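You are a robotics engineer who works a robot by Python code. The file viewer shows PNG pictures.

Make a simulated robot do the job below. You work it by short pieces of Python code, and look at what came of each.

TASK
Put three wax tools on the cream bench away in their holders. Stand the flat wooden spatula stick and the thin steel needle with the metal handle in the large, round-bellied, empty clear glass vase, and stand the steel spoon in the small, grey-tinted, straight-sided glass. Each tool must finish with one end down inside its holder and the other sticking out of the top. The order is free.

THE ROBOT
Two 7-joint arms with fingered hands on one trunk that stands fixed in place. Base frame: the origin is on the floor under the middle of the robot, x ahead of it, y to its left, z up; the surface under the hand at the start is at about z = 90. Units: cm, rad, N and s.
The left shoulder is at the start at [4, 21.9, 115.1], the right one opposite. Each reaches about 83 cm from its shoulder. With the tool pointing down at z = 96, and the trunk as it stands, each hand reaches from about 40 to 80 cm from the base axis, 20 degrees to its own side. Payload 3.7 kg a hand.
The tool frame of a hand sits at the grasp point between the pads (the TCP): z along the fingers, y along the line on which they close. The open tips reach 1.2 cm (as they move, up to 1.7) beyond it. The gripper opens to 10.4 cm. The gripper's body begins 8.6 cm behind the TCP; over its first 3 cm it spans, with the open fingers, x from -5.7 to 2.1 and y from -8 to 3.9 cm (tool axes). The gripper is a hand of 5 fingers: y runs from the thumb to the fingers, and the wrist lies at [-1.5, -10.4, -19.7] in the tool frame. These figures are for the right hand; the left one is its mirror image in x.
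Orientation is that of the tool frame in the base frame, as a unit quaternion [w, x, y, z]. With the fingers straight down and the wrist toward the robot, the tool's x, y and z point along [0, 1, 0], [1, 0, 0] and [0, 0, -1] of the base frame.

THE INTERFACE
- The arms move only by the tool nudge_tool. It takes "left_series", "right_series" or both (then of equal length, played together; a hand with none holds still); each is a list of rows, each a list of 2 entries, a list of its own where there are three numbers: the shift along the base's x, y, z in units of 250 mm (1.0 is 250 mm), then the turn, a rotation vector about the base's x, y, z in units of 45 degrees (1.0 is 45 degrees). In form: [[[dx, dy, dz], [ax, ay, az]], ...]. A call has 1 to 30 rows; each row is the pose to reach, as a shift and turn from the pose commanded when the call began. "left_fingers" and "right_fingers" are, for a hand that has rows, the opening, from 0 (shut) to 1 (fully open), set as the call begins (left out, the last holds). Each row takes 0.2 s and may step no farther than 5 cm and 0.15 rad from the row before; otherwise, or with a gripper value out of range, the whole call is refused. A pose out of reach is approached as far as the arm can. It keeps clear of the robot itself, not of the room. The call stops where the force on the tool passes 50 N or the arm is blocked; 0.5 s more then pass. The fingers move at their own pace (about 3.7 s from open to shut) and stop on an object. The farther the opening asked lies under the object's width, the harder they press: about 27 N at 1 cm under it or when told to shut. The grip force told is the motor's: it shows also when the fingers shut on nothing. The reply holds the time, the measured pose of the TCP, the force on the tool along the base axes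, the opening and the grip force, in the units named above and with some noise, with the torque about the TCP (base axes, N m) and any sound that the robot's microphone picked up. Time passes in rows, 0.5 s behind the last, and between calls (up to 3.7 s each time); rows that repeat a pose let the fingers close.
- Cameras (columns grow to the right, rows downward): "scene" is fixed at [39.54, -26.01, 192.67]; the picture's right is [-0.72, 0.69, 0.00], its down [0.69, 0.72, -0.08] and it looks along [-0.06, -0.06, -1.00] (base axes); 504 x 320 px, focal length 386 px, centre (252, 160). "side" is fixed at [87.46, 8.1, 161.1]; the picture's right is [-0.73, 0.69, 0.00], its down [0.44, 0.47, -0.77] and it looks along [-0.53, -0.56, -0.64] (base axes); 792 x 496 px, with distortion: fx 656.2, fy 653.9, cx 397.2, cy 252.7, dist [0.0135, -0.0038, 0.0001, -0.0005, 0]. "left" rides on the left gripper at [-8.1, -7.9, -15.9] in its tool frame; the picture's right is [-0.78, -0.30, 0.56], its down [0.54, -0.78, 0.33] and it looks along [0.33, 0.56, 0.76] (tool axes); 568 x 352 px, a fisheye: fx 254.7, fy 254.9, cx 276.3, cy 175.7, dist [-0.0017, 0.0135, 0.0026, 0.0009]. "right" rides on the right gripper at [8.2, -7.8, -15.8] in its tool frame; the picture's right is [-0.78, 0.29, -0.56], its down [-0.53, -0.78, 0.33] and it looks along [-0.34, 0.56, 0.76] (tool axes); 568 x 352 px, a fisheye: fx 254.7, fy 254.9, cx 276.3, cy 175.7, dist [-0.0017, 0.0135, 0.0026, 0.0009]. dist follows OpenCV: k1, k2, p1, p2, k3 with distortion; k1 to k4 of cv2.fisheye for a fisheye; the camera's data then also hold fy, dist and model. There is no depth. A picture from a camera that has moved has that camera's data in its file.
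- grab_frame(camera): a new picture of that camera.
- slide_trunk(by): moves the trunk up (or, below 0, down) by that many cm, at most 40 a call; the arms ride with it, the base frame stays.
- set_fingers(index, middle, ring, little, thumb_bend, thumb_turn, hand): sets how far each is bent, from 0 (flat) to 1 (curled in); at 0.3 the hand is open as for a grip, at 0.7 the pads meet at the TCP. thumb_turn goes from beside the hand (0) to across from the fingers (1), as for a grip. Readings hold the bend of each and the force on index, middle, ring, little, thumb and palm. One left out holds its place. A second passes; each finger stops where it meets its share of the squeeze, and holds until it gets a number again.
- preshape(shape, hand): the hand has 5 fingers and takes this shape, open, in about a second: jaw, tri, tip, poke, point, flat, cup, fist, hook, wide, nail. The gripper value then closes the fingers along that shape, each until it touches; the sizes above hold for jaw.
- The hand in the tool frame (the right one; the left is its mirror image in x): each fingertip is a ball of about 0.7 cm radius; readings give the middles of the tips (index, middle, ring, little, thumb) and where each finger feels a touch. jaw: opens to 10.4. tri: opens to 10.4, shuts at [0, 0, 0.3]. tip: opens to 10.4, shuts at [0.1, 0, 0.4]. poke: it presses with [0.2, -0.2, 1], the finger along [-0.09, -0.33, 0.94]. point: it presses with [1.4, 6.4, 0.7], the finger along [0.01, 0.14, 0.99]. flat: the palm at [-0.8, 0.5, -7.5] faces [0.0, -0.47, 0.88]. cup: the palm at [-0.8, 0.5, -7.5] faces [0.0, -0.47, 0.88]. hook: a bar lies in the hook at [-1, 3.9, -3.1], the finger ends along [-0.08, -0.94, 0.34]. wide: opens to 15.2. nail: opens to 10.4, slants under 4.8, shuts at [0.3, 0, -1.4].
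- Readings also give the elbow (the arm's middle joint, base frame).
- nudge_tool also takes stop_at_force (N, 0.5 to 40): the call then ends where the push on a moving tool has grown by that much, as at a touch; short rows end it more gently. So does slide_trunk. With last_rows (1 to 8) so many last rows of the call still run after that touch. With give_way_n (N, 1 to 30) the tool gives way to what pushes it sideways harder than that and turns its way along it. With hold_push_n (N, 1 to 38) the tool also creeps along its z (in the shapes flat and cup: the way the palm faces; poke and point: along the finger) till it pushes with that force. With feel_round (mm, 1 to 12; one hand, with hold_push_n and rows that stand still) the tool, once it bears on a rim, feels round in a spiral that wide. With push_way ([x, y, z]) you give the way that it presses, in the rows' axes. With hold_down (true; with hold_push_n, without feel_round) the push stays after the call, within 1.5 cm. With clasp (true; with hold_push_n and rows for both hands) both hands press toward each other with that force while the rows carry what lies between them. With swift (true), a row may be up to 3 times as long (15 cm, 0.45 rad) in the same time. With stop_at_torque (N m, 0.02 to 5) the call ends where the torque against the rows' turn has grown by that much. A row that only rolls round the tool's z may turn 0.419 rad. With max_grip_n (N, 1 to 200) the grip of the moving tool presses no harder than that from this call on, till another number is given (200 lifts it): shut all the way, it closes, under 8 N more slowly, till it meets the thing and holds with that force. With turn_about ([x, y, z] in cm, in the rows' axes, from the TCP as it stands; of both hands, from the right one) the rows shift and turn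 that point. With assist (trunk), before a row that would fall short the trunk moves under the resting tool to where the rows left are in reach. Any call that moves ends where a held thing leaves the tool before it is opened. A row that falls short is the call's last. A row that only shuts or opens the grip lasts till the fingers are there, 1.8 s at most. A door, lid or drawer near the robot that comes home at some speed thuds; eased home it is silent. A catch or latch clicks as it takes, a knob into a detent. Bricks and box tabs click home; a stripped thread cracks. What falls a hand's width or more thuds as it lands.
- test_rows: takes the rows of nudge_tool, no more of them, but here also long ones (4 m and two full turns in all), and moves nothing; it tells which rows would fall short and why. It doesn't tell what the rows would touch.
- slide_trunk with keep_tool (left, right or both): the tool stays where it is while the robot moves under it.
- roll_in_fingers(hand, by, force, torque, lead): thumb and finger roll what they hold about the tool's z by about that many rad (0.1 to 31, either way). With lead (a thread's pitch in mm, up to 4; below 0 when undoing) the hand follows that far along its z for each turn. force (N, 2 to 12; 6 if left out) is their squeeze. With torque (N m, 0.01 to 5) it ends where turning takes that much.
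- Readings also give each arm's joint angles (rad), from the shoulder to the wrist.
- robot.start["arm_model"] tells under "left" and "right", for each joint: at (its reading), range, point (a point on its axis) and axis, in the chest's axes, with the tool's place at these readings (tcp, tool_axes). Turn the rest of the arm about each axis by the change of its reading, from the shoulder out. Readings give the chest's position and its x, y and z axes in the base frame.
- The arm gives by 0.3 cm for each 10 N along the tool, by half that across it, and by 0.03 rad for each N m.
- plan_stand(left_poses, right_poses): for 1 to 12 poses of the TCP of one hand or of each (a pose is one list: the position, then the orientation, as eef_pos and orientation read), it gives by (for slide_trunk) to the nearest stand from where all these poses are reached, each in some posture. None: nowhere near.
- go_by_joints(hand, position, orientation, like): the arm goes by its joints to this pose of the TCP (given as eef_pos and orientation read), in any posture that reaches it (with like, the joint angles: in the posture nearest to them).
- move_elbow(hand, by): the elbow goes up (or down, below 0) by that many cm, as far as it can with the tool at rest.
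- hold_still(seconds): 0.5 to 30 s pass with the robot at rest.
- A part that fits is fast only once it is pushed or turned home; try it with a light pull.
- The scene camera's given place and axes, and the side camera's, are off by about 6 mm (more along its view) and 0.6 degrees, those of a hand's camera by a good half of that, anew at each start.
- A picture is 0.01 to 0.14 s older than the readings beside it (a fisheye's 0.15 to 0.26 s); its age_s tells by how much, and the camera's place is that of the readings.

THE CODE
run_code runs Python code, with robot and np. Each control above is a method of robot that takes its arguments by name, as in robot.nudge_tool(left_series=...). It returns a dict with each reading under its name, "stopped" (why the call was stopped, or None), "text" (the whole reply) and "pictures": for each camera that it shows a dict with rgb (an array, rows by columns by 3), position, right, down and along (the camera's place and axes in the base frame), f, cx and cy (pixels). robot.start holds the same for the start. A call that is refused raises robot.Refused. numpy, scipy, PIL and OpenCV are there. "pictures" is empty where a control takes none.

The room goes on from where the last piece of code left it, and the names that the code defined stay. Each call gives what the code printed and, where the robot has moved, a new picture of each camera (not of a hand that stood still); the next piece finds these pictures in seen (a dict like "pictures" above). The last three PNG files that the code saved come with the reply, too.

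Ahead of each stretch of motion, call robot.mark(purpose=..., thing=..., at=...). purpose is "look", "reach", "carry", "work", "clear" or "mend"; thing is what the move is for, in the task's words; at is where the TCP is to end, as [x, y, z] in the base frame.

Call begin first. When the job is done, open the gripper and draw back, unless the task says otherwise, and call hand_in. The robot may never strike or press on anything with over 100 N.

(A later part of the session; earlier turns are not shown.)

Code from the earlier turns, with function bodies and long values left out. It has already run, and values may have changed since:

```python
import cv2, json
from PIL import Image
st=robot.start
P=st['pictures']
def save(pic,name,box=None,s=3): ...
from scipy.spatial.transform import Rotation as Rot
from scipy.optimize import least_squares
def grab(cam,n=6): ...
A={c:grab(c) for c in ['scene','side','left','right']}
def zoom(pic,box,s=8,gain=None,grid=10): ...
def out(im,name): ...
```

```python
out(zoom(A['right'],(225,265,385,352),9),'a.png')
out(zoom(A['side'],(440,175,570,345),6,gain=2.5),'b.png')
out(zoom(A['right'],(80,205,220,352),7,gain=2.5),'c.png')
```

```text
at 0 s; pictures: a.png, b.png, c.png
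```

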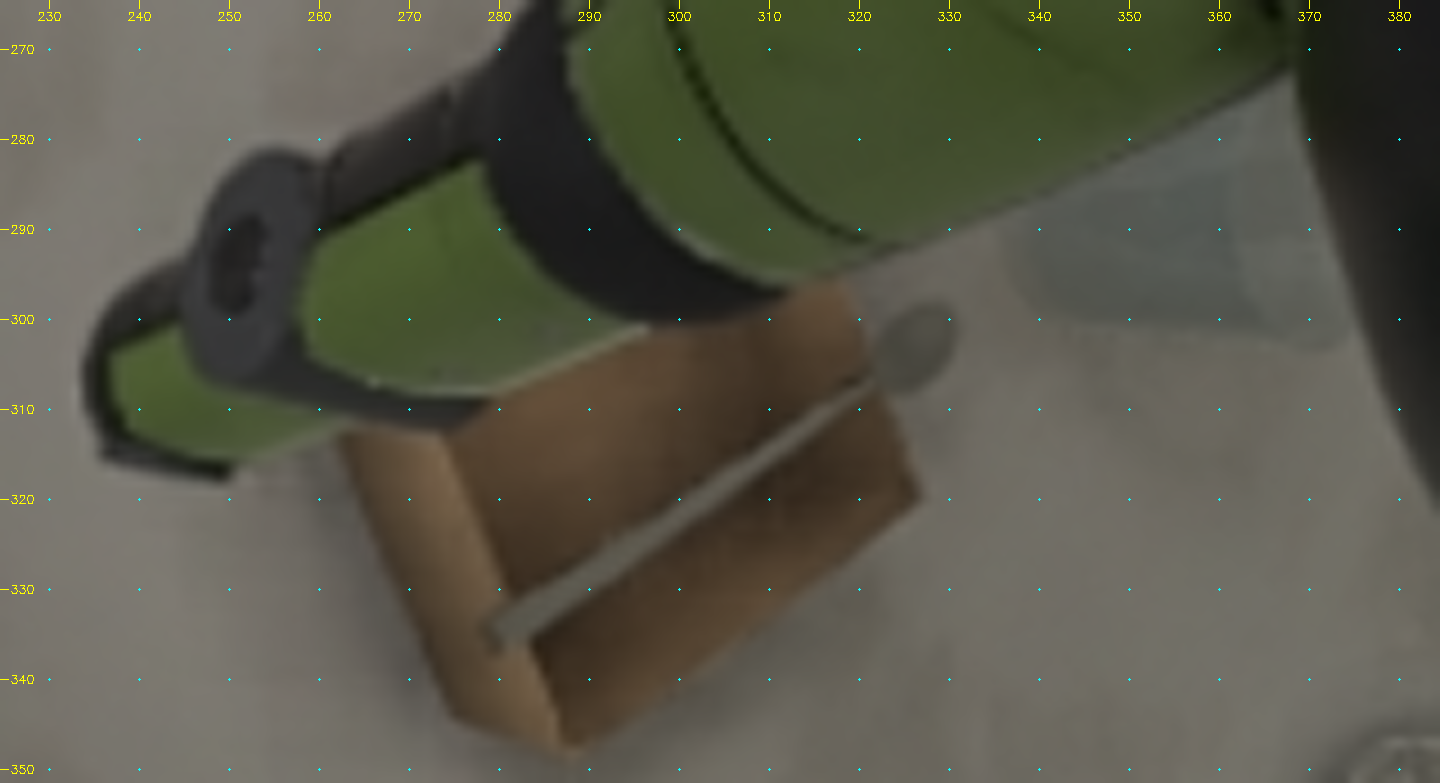

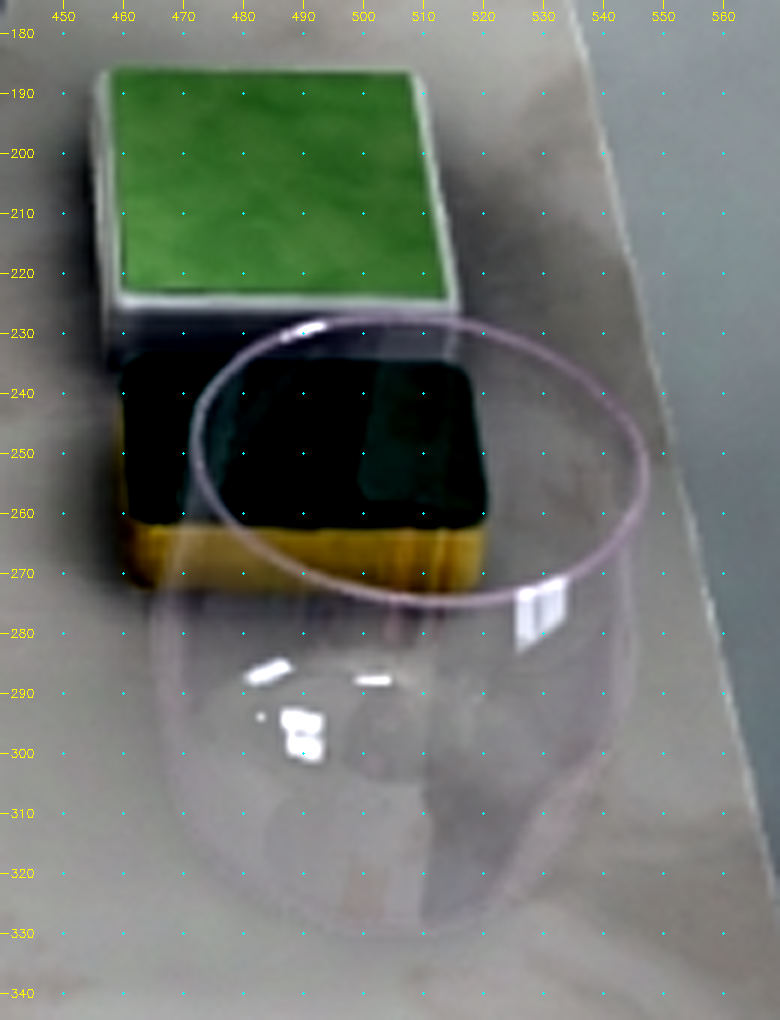

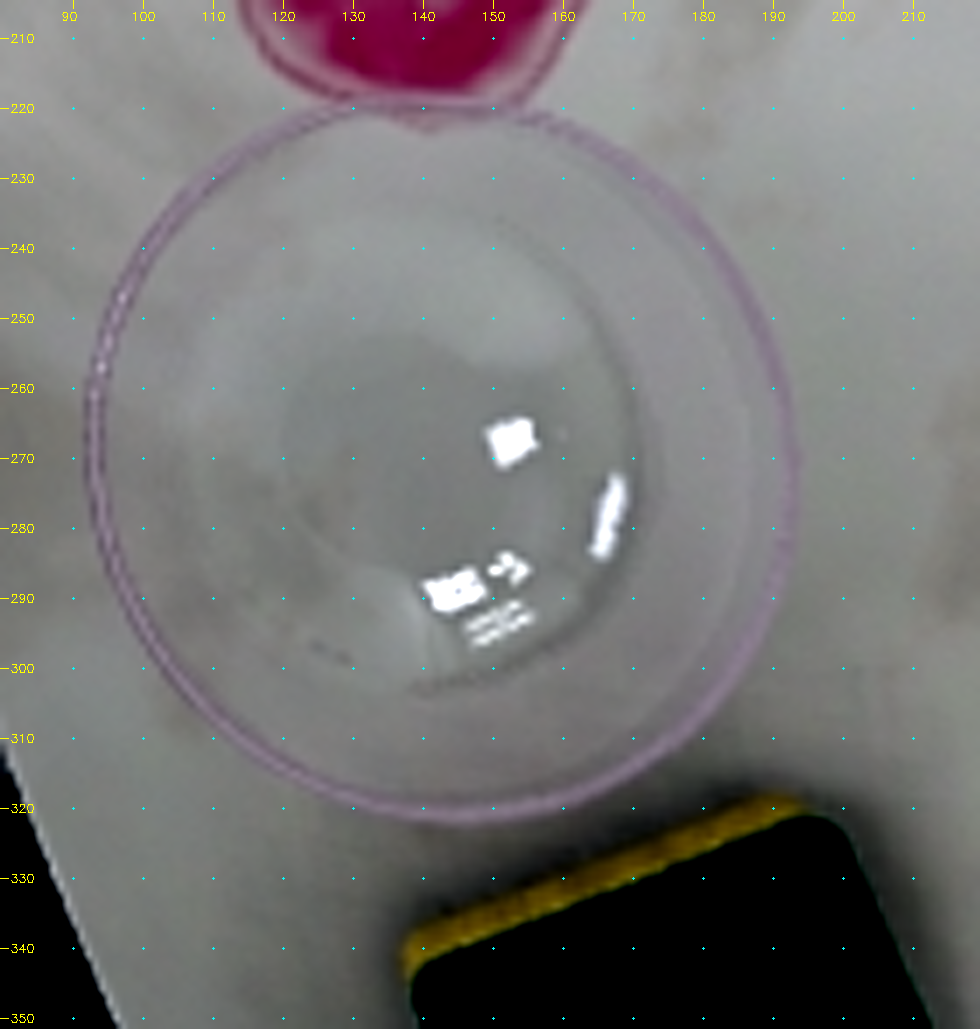

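```python
def camRT(p,d=None):
    R=np.array([p['right'],p['down'],p['along']],float).T
    U_,_,Vt=np.linalg.svd(R); R=U_@Vt
    t=np.array(p['position'],float)
    if d is not None:
        t=t+R@d[:3]; R=R@Rot.from_rotvec(d[3:]).as_matrix()
    return R,t
def proj(p,X,d=None):
    R,t=camRT(p,d); Y=(np.atleast_2d(X)-t)@R
    m=p.get('model'); fx=p['f']; fy=p.get('fy',fx)
    if m=='fisheye':
        r=np.hypot(Y[:,0],Y[:,1])+1e-12; th=np.arctan2(r,Y[:,2]); k=p['dist']
        td=th*(1+k[0]*th**2+k[1]*th**4+k[2]*th**6+k[3]*th**8); x=Y[:,0]/r*td; y=Y[:,1]/r*td
    else:
        x=Y[:,0]/Y[:,2]; y=Y[:,1]/Y[:,2]
        if m=='radial':
            k1,k2,p1,p2,k3=p['dist']; r2=x*x+y*y; f=1+k1*r2+k2*r2**2+k3*r2**3
            x,y=x*f+2*p1*x*y+p2*(r2+2*x*x), y*f+p1*(r2+2*y*y)+2*p2*x*y
    return np.c_[x*fx+p['cx']-.5,y*fy+p['cy']-.5]
U=np.array([0.7221,-0.6918,0]); V=np.array([0.6918,0.7221,0]); Z=np.array([0,0,1.])
Bm=np.array([U,V,Z])
def toB(X): return np.asarray(X)@Bm.T
def frB(X): return np.asarray(X,float)@Bm
obs={
'sp_fr':dict(scene=(153.6,254.9),side=(293.1,433.7),left=(408.9,58.5),right=(249.5,81.8)),
'sp_fl':dict(scene=(153.5,262.1),side=(291.3,446.7),left=(400.5,58.5),right=(247.7,75.0)),
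'sp_nr':dict(scene=(215.6,256.2),side=(425.7,437.3),left=(398.5,125.7),right=(174.7,80.2)),
'sp_nl':dict(scene=(215.6,263.4),side=(425.5,450.3),left=(388.9,125.1),right=(173.3,72.5)),
'lid_fr':dict(scene=(227.6,204.1),side=(441.3,382.1),left=(468.9,163.3),right=(168.5,165.2)),
'lid_nr':dict(scene=(268.6,204.6),side=(521.5,383.9),left=(458.1,225.5),right=(103.7,176.7)),
'lid_nl':dict(scene=(268.5,246.6),side=(531.3,454.1),left=(397.9,211.9),right=(96.5,115.2)),
'lid_fl':dict(scene=(226.8,245.6),side=(442.5,451.5),left=(410.9,153.5),right=(156.3,109.0)),
'nd_h':dict(scene=(218.6,224.6),side=(424.7,412.7),left=(441.1,144.9),right=(175.3,133.0)),
'nd_j':dict(scene=(238.5,224.9),side=(464.5,413.7),left=(437.5,173.1),right=(146.5,136.2)),
'nd_t':dict(scene=(275.8,225.9),side=(542.7,415.7),left=(423.9,231.5),right=(87.3,144.8)),
'w1':dict(scene=(130.9,183.9),side=(257.2,358.2),left=(492.1,56.5)),
'w2':dict(scene=(142.5,184.1),side=(278.7,358.3),left=(493.5,67.1)),
'w3':dict(scene=(153.8,184.2),side=(300.2,358.7),left=(494.7,78.3),right=(269.3,174.8)),
'stain':dict(scene=(231.1,188.5),side=(445.2,366.2),left=(489.3,173.9),right=(169.7,192.8)),
'bx_fr':dict(scene=(162.6,68.6),side=(335.1,210.1),right=(326.9,319.6)),
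'bx_nr':dict(scene=(202.4,68.9),side=(393,211.1),right=(287.5,348.6)),
'bx_nl':dict(scene=(200.9,106.9),side=(391.5,247.5)),
'bx_fl':dict(scene=(161.5,106.1),side=(328.9,246.4)),
'so_t':dict(scene=(153.4,80.2),side=(319.6,220)),
'so_c':dict(scene=(158.2,80.3),side=(327.5,220),right=(326,303.2)),
'so_h':dict(side=(396.4,222),right=(279.2,335.4)),
}
cams=['scene','side','left','right']
sig={'scene':[.5,.5,.8,.009,.009,.009],'side':[.5,.5,.8,.009,.009,.009],'left':[.3,.3,.4,.006,.006,.006],'right':[.3,.3,.4,.006,.006,.006]}
names=list(obs)
def res(x):
    r=[]
    D={c:x[6*i:6*i+6] for i,c in enumerate(cams)}
    for c in cams: r+=list(D[c]/np.array(sig[c]))
    for j,n in enumerate(names):
        X=x[24+3*j:27+3*j]
        for c,uv in obs[n].items(): r+=list((proj(A[c],X,D[c])[0]-uv)/0.4)
    return np.array(r)
x0=np.r_[np.zeros(24),np.tile([45,-30,92],len(names))]
s=least_squares(res,x0,loss='soft_l1')
D={c:s.x[6*i:6*i+6] for i,c in enumerate(cams)}
np.set_printoptions(precision=3,suppress=True,linewidth=150)
print(D, np.sqrt(np.mean(s.fun**2)))
PT={n:s.x[24+3*j:27+3*j] for j,n in enumerate(names)}
for n in names: print(n,PT[n],toB(PT[n]),[np.round(np.linalg.norm(proj(A[c],PT[n],D[c])[0]-uv),1) for c,uv in obs[n].items()])
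```

```text
{'scene': array([ 0.062, -0.184, -0.001,  0.011,  0.003,  0.001]), 'side': array([ 0.04 , -0.128, -0.285,  0.001, -0.003, -0.001]), 'left': array([0.097, 0.126, 0.082, 0.001, 0.   , 0.004]), 'right': array([ 0.073, -0.178,  0.07 ,  0.001,  0.   , -0.001])} 0.5151431933466791
sp_fr [ 66.085 -32.009  97.516] [69.864 22.604 97.516] [np.float64(0.1), np.float64(0.2), np.float64(0.1), np.float64(0.4)]
sp_fl [ 67.257 -30.788  97.54 ] [69.866 24.296 97.54 ] [np.float64(0.1), np.float64(0.1), np.float64(0.1), np.float64(0.5)]
sp_nr [ 55.453 -21.369  97.543] [54.826 22.932 97.543] [np.float64(0.2), np.float64(0.1), np.float64(0.2), np.float64(0.1)]
sp_nl [ 56.648 -20.185  97.522] [54.869 24.614 97.522] [np.float64(0.0), np.float64(0.0), np.float64(0.2), np.float64(0.1)]
lid_fr [ 45.018 -28.597  91.905] [52.291 10.494 91.905] [np.float64(0.3), np.float64(0.1), np.float64(0.1), np.float64(0.3)]
lid_nr [ 37.508 -21.108  91.96 ] [41.687 10.706 91.96 ] [np.float64(0.2), np.float64(0.1), np.float64(0.4), np.float64(0.3)]
lid_nl [ 44.988 -13.616  91.889] [41.905 21.291 91.889] [np.float64(0.5), np.float64(0.1), np.float64(0.2), np.float64(0.0)]
lid_fl [ 52.549 -21.122  91.941] [52.558 21.102 91.941] [np.float64(0.2), np.float64(0.3), np.float64(0.1), np.float64(0.5)]
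nd_h [ 50.386 -26.423  92.395] [54.663 15.777 92.395] [np.float64(0.2), np.float64(0.2), np.float64(0.4), np.float64(0.2)]
nd_j [ 46.769 -22.872  92.345] [49.595 15.839 92.345] [np.float64(0.4), np.float64(0.1), np.float64(0.5), np.float64(0.5)]
nd_t [ 39.854 -15.919  92.367] [39.791 16.075 92.367] [np.float64(0.5), np.float64(0.1), np.float64(1.1), np.float64(0.5)]
w1 [ 59.954 -50.186  90.364] [78.012  5.237 90.364] [np.float64(0.2), np.float64(0.1), np.float64(0.1)]
w2 [ 57.765 -48.06   90.396] [74.96   5.258 90.396] [np.float64(0.0), np.float64(0.0), np.float64(0.0)]
w3 [ 55.613 -45.912  90.432] [71.92   5.32  90.432] [np.float64(0.2), np.float64(0.1), np.float64(0.2), np.float64(0.2)]
stain [ 41.691 -31.02   90.39 ] [51.565  6.442 90.39 ] [np.float64(0.1), np.float64(0.2), np.float64(0.1), np.float64(0.3)]
bx_fr [ 32.855 -65.86   94.344] [ 69.286 -24.828  94.344] [np.float64(0.4), np.float64(0.1), np.float64(0.2)]
bx_nr [ 25.704 -58.796  94.302] [ 59.236 -24.675  94.302] [np.float64(1.0), np.float64(0.3), np.float64(0.2)]
bx_nl [ 32.785 -51.55   94.527] [ 59.336 -14.544  94.527] [np.float64(0.5), np.float64(0.2)]
bx_fl [ 39.918 -58.679  94.503] [ 69.419 -14.757  94.503] [np.float64(0.0), np.float64(0.0)]
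so_t [ 36.781 -65.112  94.658] [ 71.604 -21.572  94.658] [np.float64(0.1), np.float64(0.0)]
so_c [ 35.783 -64.252  94.605] [ 70.288 -21.642  94.605] [np.float64(0.5), np.float64(0.1), np.float64(0.2)]
so_h [ 27.564 -56.075  94.485] [ 58.696 -21.423  94.485] [np.float64(0.3), np.float64(0.3)]
at 0 s; pictures: none, as the robot has not moved
```

```python
def ray(p,uv,d=None):
    R,t=camRT(p,d)
    q={**p,'position':np.zeros(3),'right':[1,0,0],'down':[0,1,0],'along':[0,0,1]}
    def dirn(a):
        th=np.hypot(*a)+1e-12; return np.r_[a/th*np.sin(th),np.cos(th)]
    a0=(np.array(uv)-[p['cx'],p['cy']])/p['f']
    a=least_squares(lambda a:proj(q,dirn(a))[0]-uv,a0*0.9).x
    return t,R@dirn(a)
def onz(p,uv,z,d=None):
    t,r=ray(p,uv,d); return t+r*(z-t[2])/r[2]
def zp(box,s,pts): return [(box[0]+x/s-.5,box[1]+y/s-.5) for x,y in pts]
def fitcirc(o,x0):
    rays=[ray(A[c],uv,D[c]) for c,l in o.items() for uv in l]
    def f(x): return [np.linalg.norm((t+r*(x[2]-t[2])/r[2])[:2]-x[:2])-x[3] for t,r in rays]
    s=least_squares(f,x0); print(s.x,toB(s.x[:3]),np.abs(s.fun).max()); return s.x
vase=fitcirc({'side':zp((440,175),6,[(194,440),(390,317),(646,470),(450,602),(250,355),(560,357),(600,552),(270,555)]),
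 'right':zp((80,205),7,[(94,430),(420,102),(795,480),(470,817),(200,200),(690,215),(700,715),(200,705)]),
 'left':zp((360,20),5,[(888,1000),(940,845),(920,1150)])},[30,-30,100,5])
glass=fitcirc({'side':zp((235,170),8,[(98,238),(280,124),(429,195),(240,313),(150,160),(380,265),(135,290)]),
 'scene':zp((95,45),7,[(150,71),(66,115),(50,180),(238,165),(200,232),(200,90)])},[42,-75,98,3])
cup=fitcirc({'side':zp((280,370),5,[(402,239),(390,505),(256,322),(545,330),(547,402),(244,395)]),
 'scene':zp((100,160),7,[(598,597),(598,801),(503,668),(693,668),(503,727),(692,733)])},[61,-26,97,3.5])
print('glass bottom',toB(onz(A['side'],(272,241),90.3,D['side'])),toB(onz(A['scene'],(136,77),90.3,D['scene'])))
# bench front edge
for uv in [(302,50),(301.5,300)]: print('edge',toB(onz(A['scene'],uv,90.3,D['scene'])))
for uv in [(527,132),(607,490),(300,129)]: print('edge',toB(onz(A['side'],uv,90.3,D['side'])))
for uv in [(265,7),(328,135),(397,342)]: print('wall',toB(onz(A['right'],uv,90.3,D['right'])))
# shelf edge
for z in [125,130,135,140]:
    print(z,[toB(onz(A[c],uv,z,D[c])) for c,uv in [('scene',(106,2)),('scene',(88,318)),('side',(302,2)),('side',(100,494)),('right',(475,2)),('right',(565,180))]])
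for n,uv,z in [('green',(457,186),94),('green',(515,225),94),('sponge',(461,235),93),('sponge',(520,262),93),('gravel',(279,160),90.3),('tea',(339,157),90.3),('bottle',(215,457),90.3)]:
    print(n,toB(onz(A['side'],uv,z,D['side'])))
out(zoom(A['left'],(0,0,568,352),3,grid=50),'a.png')
out(zoom(A['right'],(380,0,568,352),4,grid=20),'b.png')
```

```text
[ 28.574 -32.093 103.394   5.146] [ 42.835  -3.407 103.394] 0.18380540172486093
[ 41.624 -72.885  97.843   3.384] [ 80.478 -23.834  97.843] 0.20566579668631313
[ 61.361 -26.027  97.394   3.459] [62.315 23.655 97.394] 0.0671427125258921
glass bottom [ 80.099 -21.233  90.3  ] [ 77.483 -23.798  90.3  ]
edge [ 32.258 -31.362  90.3  ]
edge [33.297 35.141 90.3  ]
edge [ 30.915 -59.307  90.3  ]
edge [33.386 24.955 90.3  ]
edge [ 80.116 -60.145  90.3  ]
wall [95.859 62.784 90.3  ]
wall [95.619 12.16  90.3  ]
wall [ 93.394 -50.511  90.3  ]
125 [array([ 72.835, -26.959, 125.   ]), array([ 73.986,  28.953, 125.   ]), array([ 73.791, -38.86 , 125.   ]), array([ 75.522,  45.792, 125.   ]), array([  9.245, -14.958, 125.   ]), array([ 10.043,   6.062, 125.   ])]
130 [array([ 70.889, -24.348, 130.   ]), array([ 71.954,  27.434, 130.   ]), array([ 71.554, -24.381, 130.   ]), array([ 73.047,  48.636, 130.   ]), array([ 41.244,  -2.298, 130.   ]), array([ 41.231,  -2.656, 130.   ])]
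135 [array([ 68.942, -21.737, 135.   ]), array([ 69.923,  25.915, 135.   ]), array([ 69.316,  -9.903, 135.   ]), array([ 70.571,  51.481, 135.   ]), array([ 73.244,  10.361, 135.   ]), array([ 72.419, -11.375, 135.   ])]
140 [array([ 66.996, -19.126, 140.   ]), array([ 67.891,  24.396, 140.   ]), array([ 67.079,   4.576, 140.   ]), array([ 68.096,  54.325, 140.   ]), array([105.243,  23.02 , 140.   ]), array([103.607, -20.093, 140.   ])]
green [ 47.779 -32.956  94.   ]
green [ 38.71  -21.371  94.   ]
sponge [ 47.823 -19.824  93.   ]
sponge [ 38.863 -12.965  93.   ]
gravel [ 82.799 -47.435  90.3  ]
tea [ 70.724 -48.716  90.3  ]
bottle [80.406 21.057 90.3  ]
at 0 s; pictures: a.png, b.png
```

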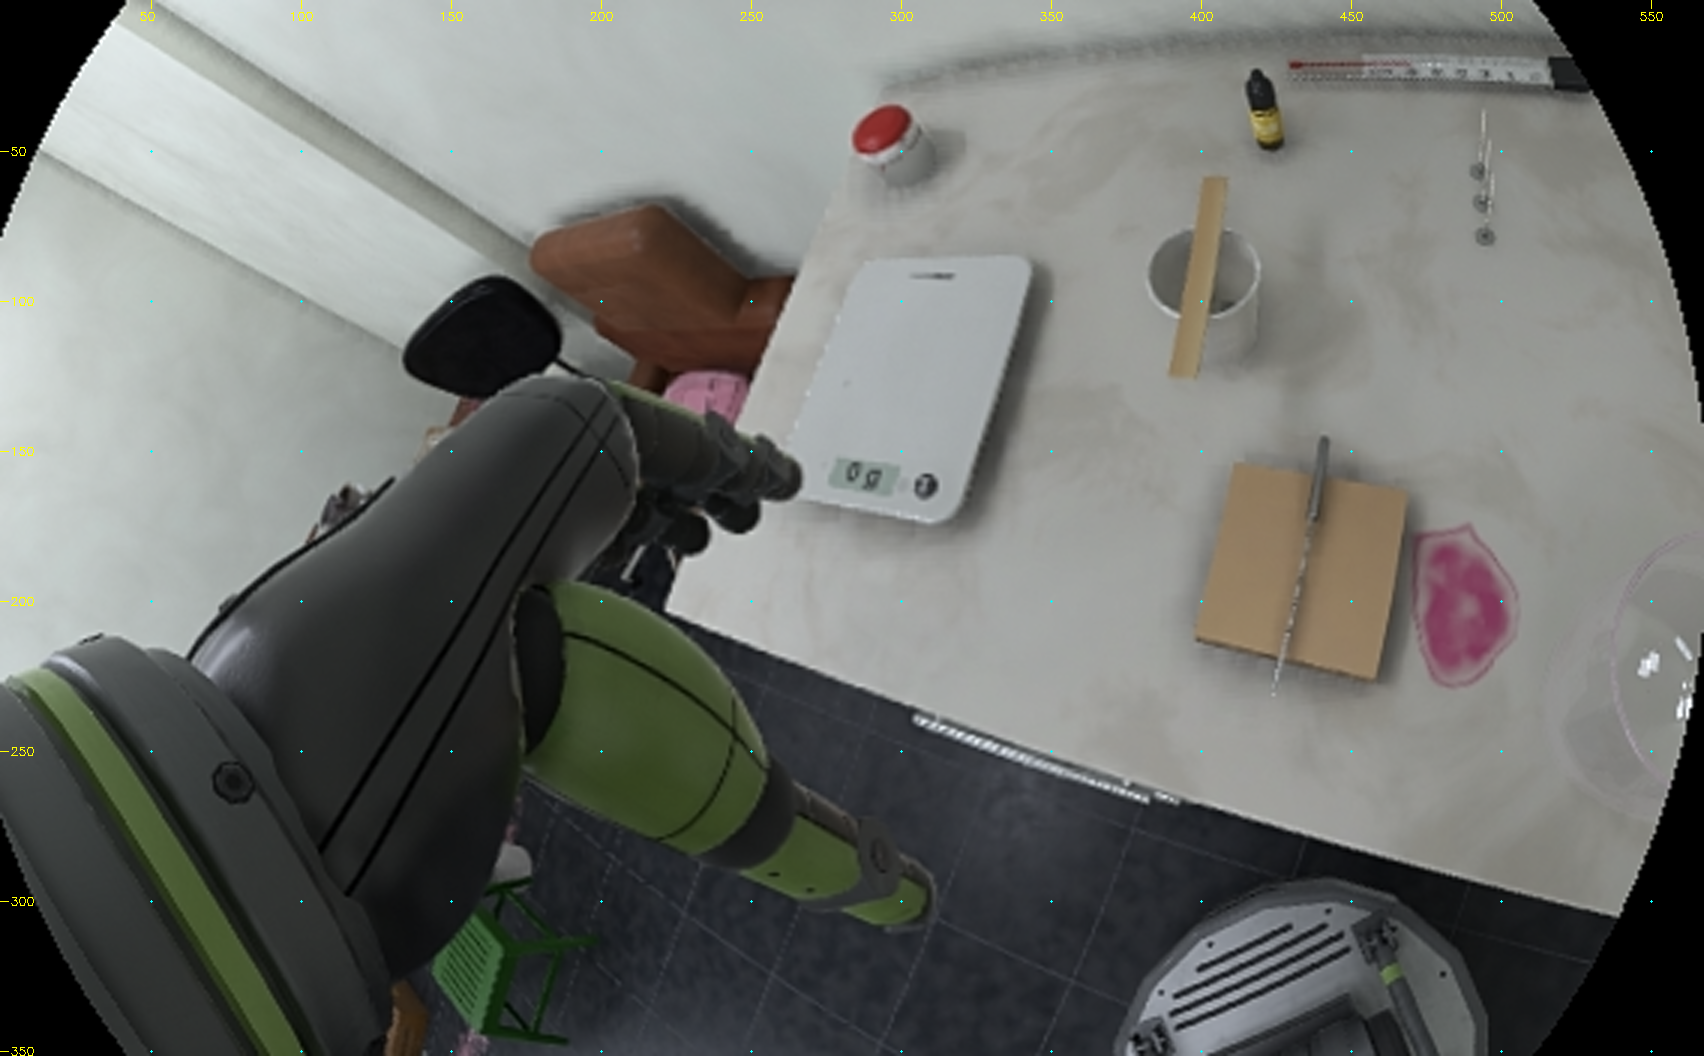

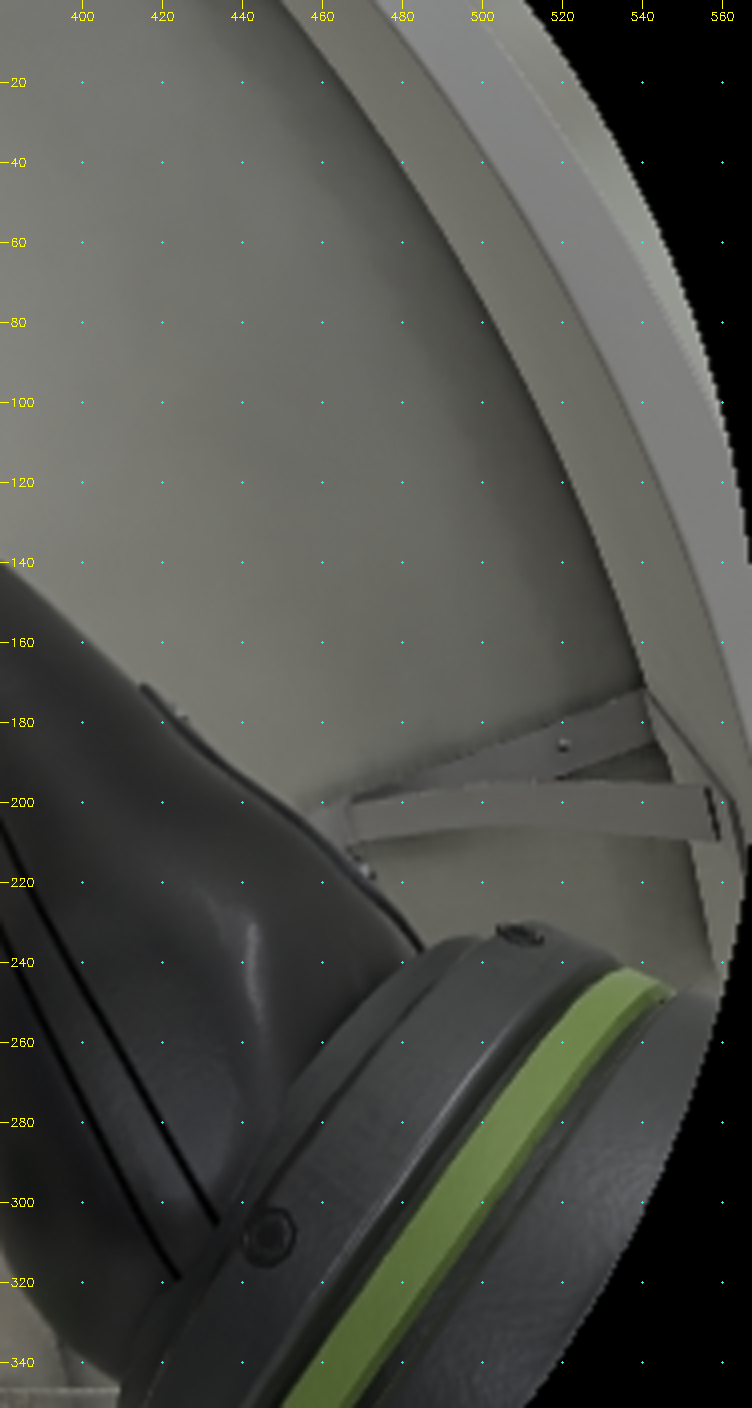

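```python
def onu(p,uv,u,d=None):
    t,r=ray(p,uv,d); return t+r*(u-t@U)/(r@U)
for uv in [(540,172),(460,205),(543,185)]: print('bracket wall',toB(onu(A['right'],uv,94.5,D['right'])))
t,r=ray(A['right'],(557,203),D['right']); print(toB(t+r*(-19-t@V)/(r@V)))
def circ(c,r,z,n=90):
    a=np.linspace(0,2*np.pi,n); return np.c_[c[0]+r*np.cos(a),c[1]+r*np.sin(a),np.full(n,z)]
def draw(im,pic,X,box,s,d=None,col=(255,0,0),rad=1):
    for x,y in proj(pic,X,d): cv2.circle(im,(int((x-box[0]+.5)*s),int((y-box[1]+.5)*s)),rad,col,-1)
ims=[]
for c,box in [('side',(445,215,565,345)),('right',(85,205,205,335)),('left',(448,160,568,290))]:
    im=zoom(A[c],box,5,gain=3.5,grid=200)
    for r_,z in [(5.15,103.4),(5.75,98),(4.9,93.5),(2.6,90.4)]: draw(im,A[c],circ(vase,r_,z,50),box,5,D[c])
    ims.append(im)
out(np.hstack(ims),'a.png')
# arm model
AM=st['arm_model']['right']
def fk(q,chest=np.array([0.14,-0.16,114.97]),M=AM):
    R=np.eye(3); t=np.zeros(3); pts=[]
    for i in range(7):
        p=np.array(M['point'][i]); a=np.array(M['axis'][i]); a=a/np.linalg.norm(a)
        pts.append(R@p+t)
        Ri=Rot.from_rotvec(a*(q[i]-M['at'][i])).as_matrix()
        t=t+R@(p-Ri@p); R=R@Ri
    C=np.array(st['chest axes']).T
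    return C@(R@np.array(M['tcp'])+t)+chest, C@R@np.array(M['tool_axes']).T, np.array(pts)@C.T+chest
print(fk(AM['at'])[:2])
def ori(yaw,tilt,roll=0):
    # yaw 0: pinch axis along V; tilt>0: fingers lean toward +U (index side down)
    R0=np.array([-U,V,-Z]).T
    R0=Rot.from_matrix(R0)
    return (Rot.from_rotvec(Z*np.radians(yaw))*Rot.from_rotvec(U*np.radians(roll))*Rot.from_rotvec(-V*np.radians(tilt))*R0).as_matrix()
print(toB(ori(0,45)[:,2]))
def quat(R):
    q=Rot.from_matrix(R).as_quat(); return [q[3],q[0],q[1],q[2]]
def pose(r,h='right'):
    q=r[h+'_orientation']; return np.array(r[h+'_eef_pos'],float),Rot.from_quat([q[1],q[2],q[3],q[0]]).as_matrix()
def rows_of(poses,p0,R0):
    return [[list(map(float,(p-p0)/25)),list(map(float,Rot.from_matrix(R@R0.T).as_rotvec()/(np.pi/4)))] for p,R in poses]
p0,R0=pose(st)
seq=[((53,23.8,102),0,55),((56,23.8,97.5),0,55),((56,20,108),0,50),((41,-3,121),0,-20),((39.5,-3,104.5),0,-20),((39.5,-3,112),0,-20),((54,15.8,100),0,-20),((53.6,15.8,92.4),0,-20),((54,15,108),0,-15),((44.5,-0.4,121),60,55),((44.5,-0.4,104.5),60,55),((44.5,-0.4,112),60,55),((60,-21.5,100),0,45),((62.3,-21.5,94.5),0,45),((62.3,-21.5,108),0,45),((80.5,-22.8,111),-80,-30),((80.5,-22.8,100),-80,-30)]
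print(robot.test_rows(right_series=rows_of([(frB(p),ori(y,t)) for p,y,t in seq],p0,R0))['text'])
```

```text
bracket wall [ 94.5   -14.493 134.283]
bracket wall [ 94.5   -15.257 116.456]
bracket wall [ 94.5   -16.955 134.13 ]
[ 88.47  -19.    135.248]
(array([ 35.164, -37.824, 114.086]), array([[-0.001,  1.   ,  0.   ],
       [ 1.   ,  0.001, -0.001],
       [-0.001,  0.   , -1.   ]]))
[ 0.707 -0.    -0.707]
every row is in reach
right fingertips at the last pose, as now bent (base frame): [[47.5, -74.7, 100.2], [46.8, -76.0, 99.3], [45.8, -77.4, 98.8], [44.4, -79.1, 99.7], [37.4, -68.7, 100.0]]
at 0 s; pictures: scene, side, a.png
```

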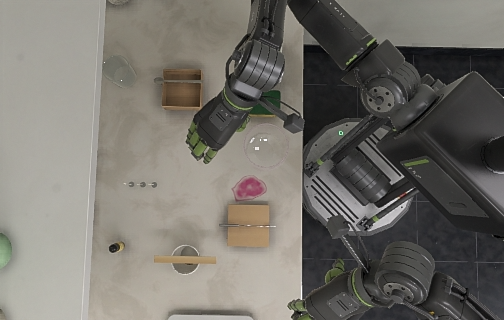

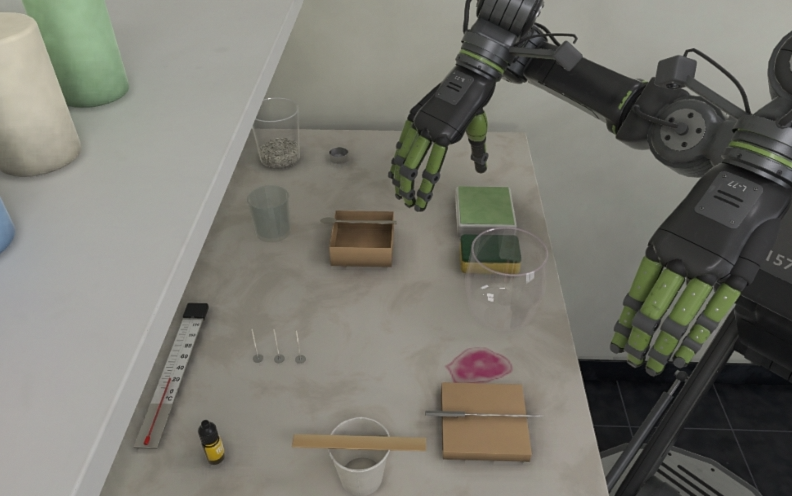

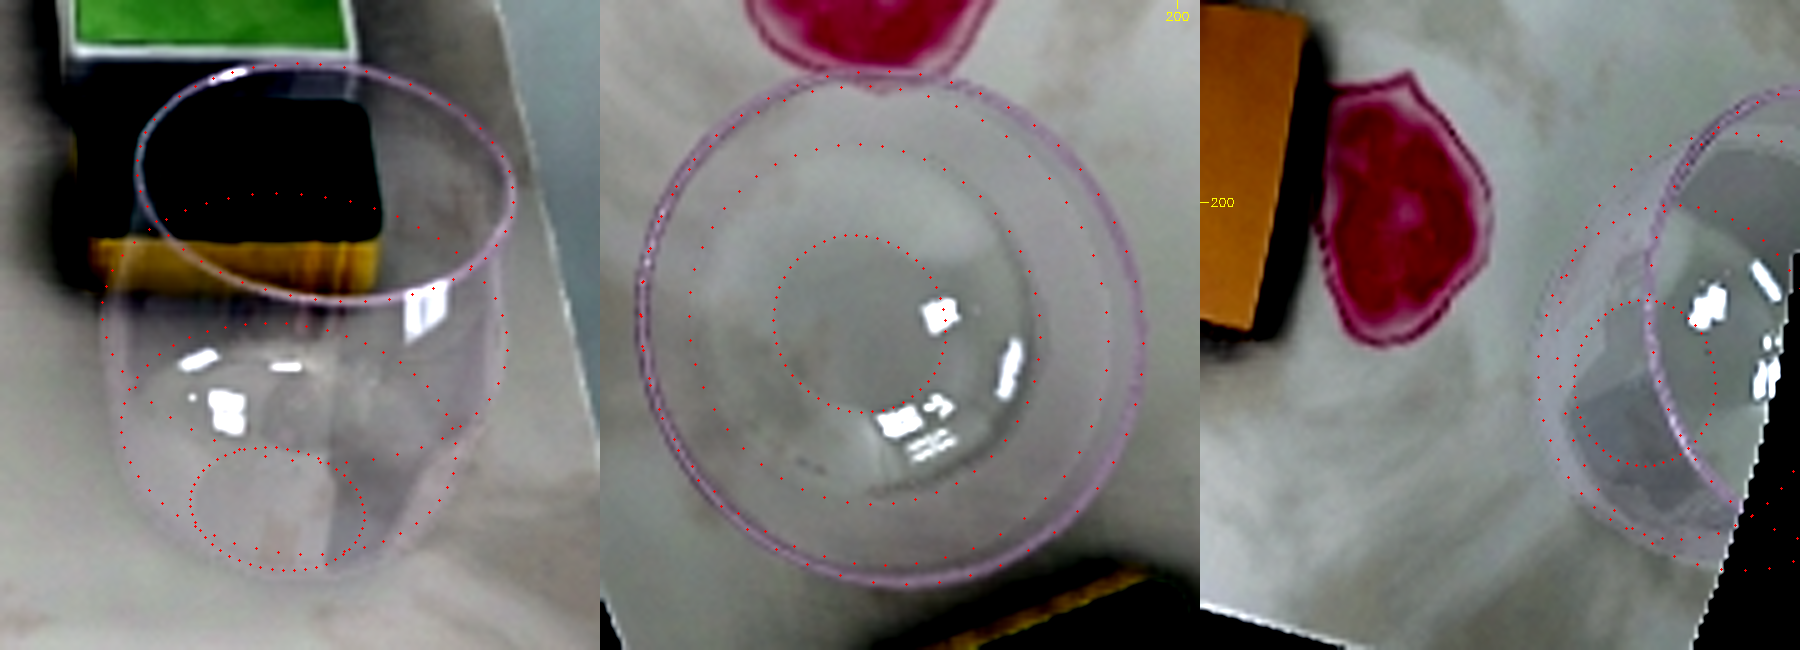

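```python
robot.mark(purpose='reach',thing='flat wooden spatula stick',at=[float(x) for x in frB((55.9,23.75,97.5))])
r=robot.preshape(shape='tip',hand='right')
def show(r):
    p,R=pose(r); print('stopped',r['stopped'],'B',toB(p),'z',toB(R[:,2]),'y',toB(R[:,1]))
    print('\n'.join(l for l in r['text'].split('\n') if not l.startswith('left') and not l.startswith('chest axes')))
show(r)
S={c:grab(c,4) for c in ['scene','side','right']}
out(zoom(S['side'],(370,60,520,230),6),'a.png')
out(zoom(S['right'],(210,110,450,340),5),'b.png')
```

```text
stopped None B [ 51.817  -3.19  113.92 ] z [-0.004  0.002 -1.   ] y [ 0.722  0.692 -0.001]
time_s: 0.9
right_eef_pos: [35.21, -38.15, 113.92]
right_orientation: [-0.002, 0.707, 0.707, 0.001]
right_force: [-1.5, -0.5, 0.5]
right_ft_torque: [-0.05, 0.01, -0.02]
right_opening: 10.3
right_grasp_force: 0.0
right_shape: tip
right_bend: [0.31, 0.9, 0.92, 0.92, 0.3, 0.97]
right_finger forces: [0.0, 0.0, 0.1, 0.0, 0.0, 0.1]
right_fingertips: [[0.14, 5.81, 0.35], [-0.84, -0.27, -4.28], [-2.46, -0.82, -5.12], [-3.67, -0.96, -5.48], [0.0, -5.87, 0.17]]
right_joint angles: [0.607, 1.637, 0.087, 2.136, 1.655, -1.578, 0.569]
right_elbow: [4.19, -53.66, 118.2]
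trunk travel left (down, up): [-38.7, 8.4]
chest position: [0.14, -0.18, 114.97]
at 1 s; pictures: scene, side, a.png, b.png
```

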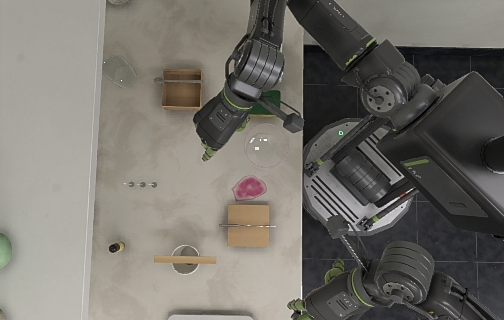

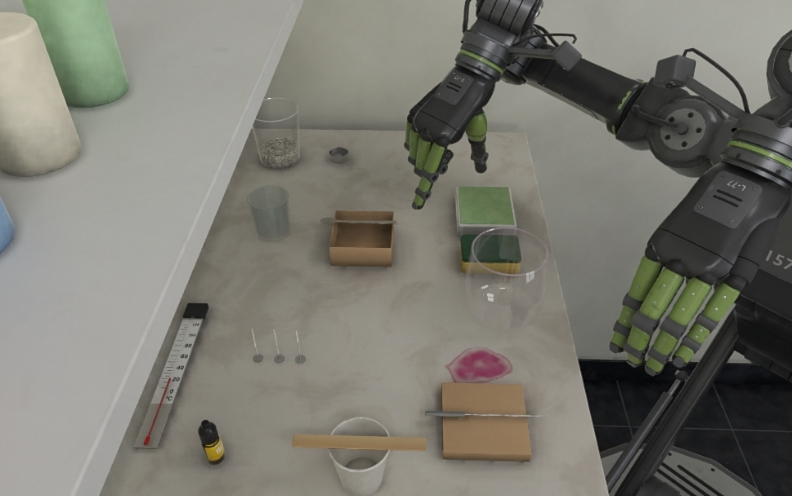

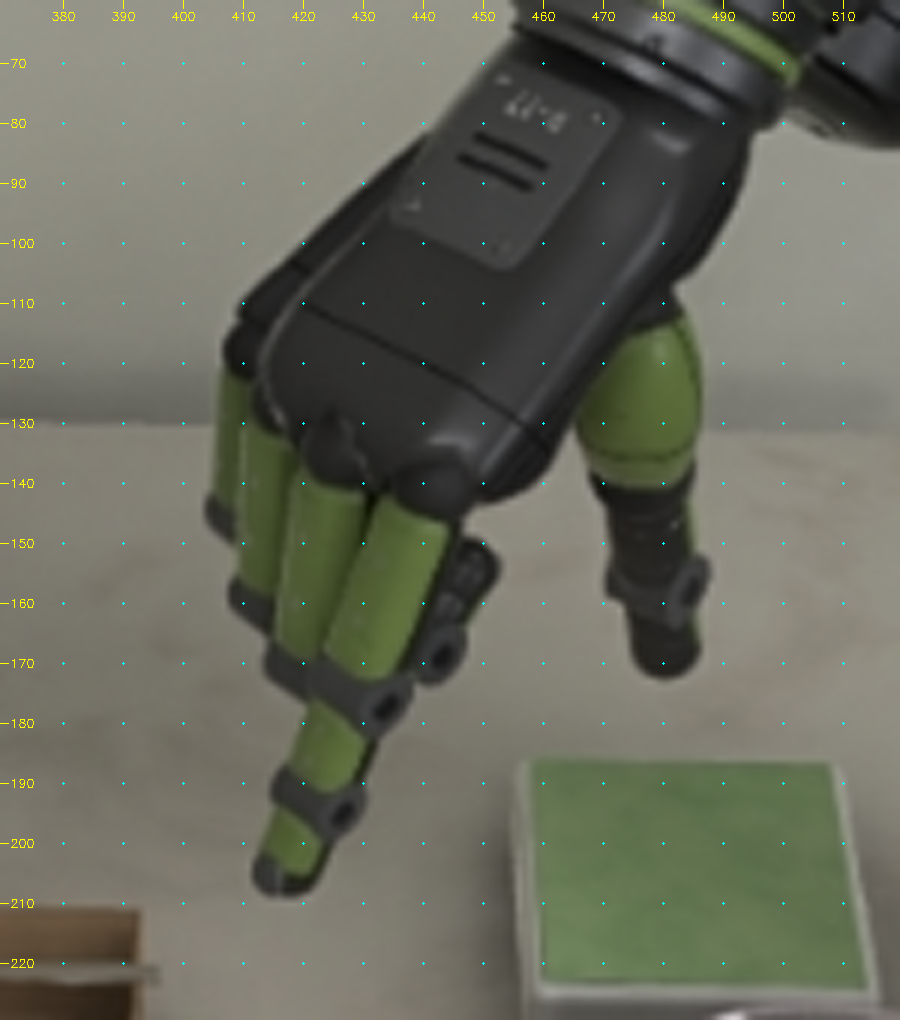

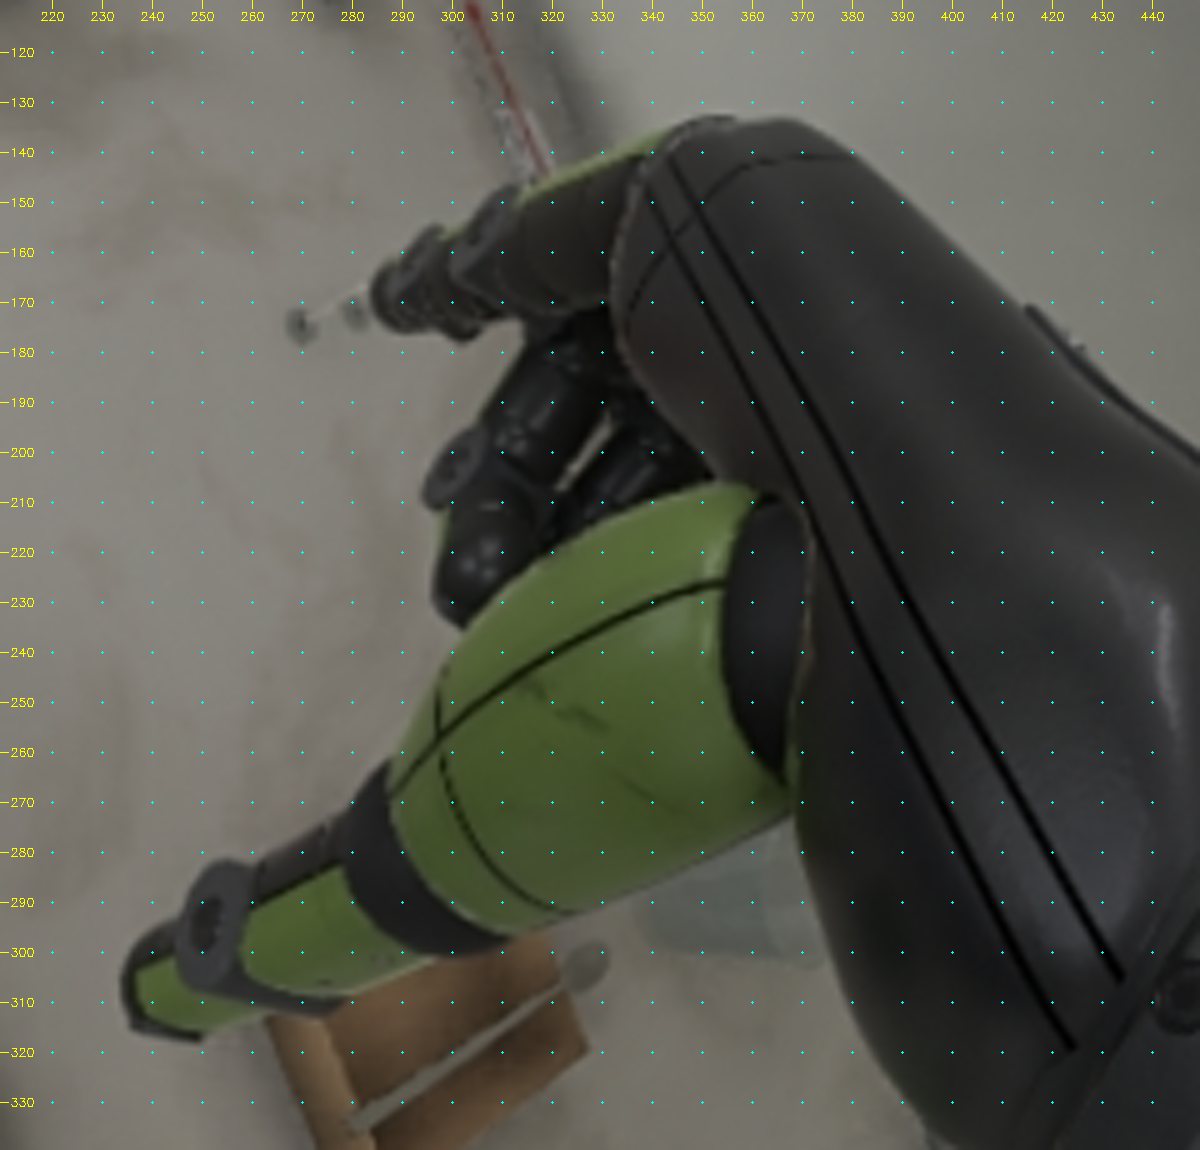

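```python
def tips(r,h='right'):
    p,R=pose(r,h); return np.array(r[h+'_fingertips'])@R.T+p
def drawball(im,pic,X,box,s,d,rad=0.7,col=(255,0,0)):
    R,t=camRT(pic,d)
    for x in np.atleast_2d(X):
        n=x-t; n/=np.linalg.norm(n); a=np.cross(n,[0.3,0.5,0.1]); a/=np.linalg.norm(a); b=np.cross(n,a)
        an=np.linspace(0,2*np.pi,24)
        draw(im,pic,np.vstack([x+rad*(np.outer(np.cos(an),a)+np.outer(np.sin(an),b)),x]),box,s,d,col)
TT=np.vstack([tips(r),tips(r,'left')])
def view(pic,d,box,s,balls=None,pts=None,gain=None,grid=10):
    im=zoom(pic,box,s,gain,grid)
    if balls is not None: drawball(im,pic,balls,box,s,d)
    if pts is not None: draw(im,pic,pts,box,s,d,(0,0,255),2)
    return im
out(np.hstack([view(S['side'],D['side'],(400,130,500,220),8,TT),view(S['side'],D['side'],(600,300,710,390),8,TT)]),'a.png')
out(view(S['right'],D['right'],(220,140,340,330),6,TT),'b.png')
out(np.hstack([view(S['scene'],D['scene'],(185,110,255,180),10,TT),view(S['scene'],D['scene'],(280,250,350,320),10,TT)]),'c.png')
```

```text
at 1 s; pictures: a.png, b.png, c.png
```

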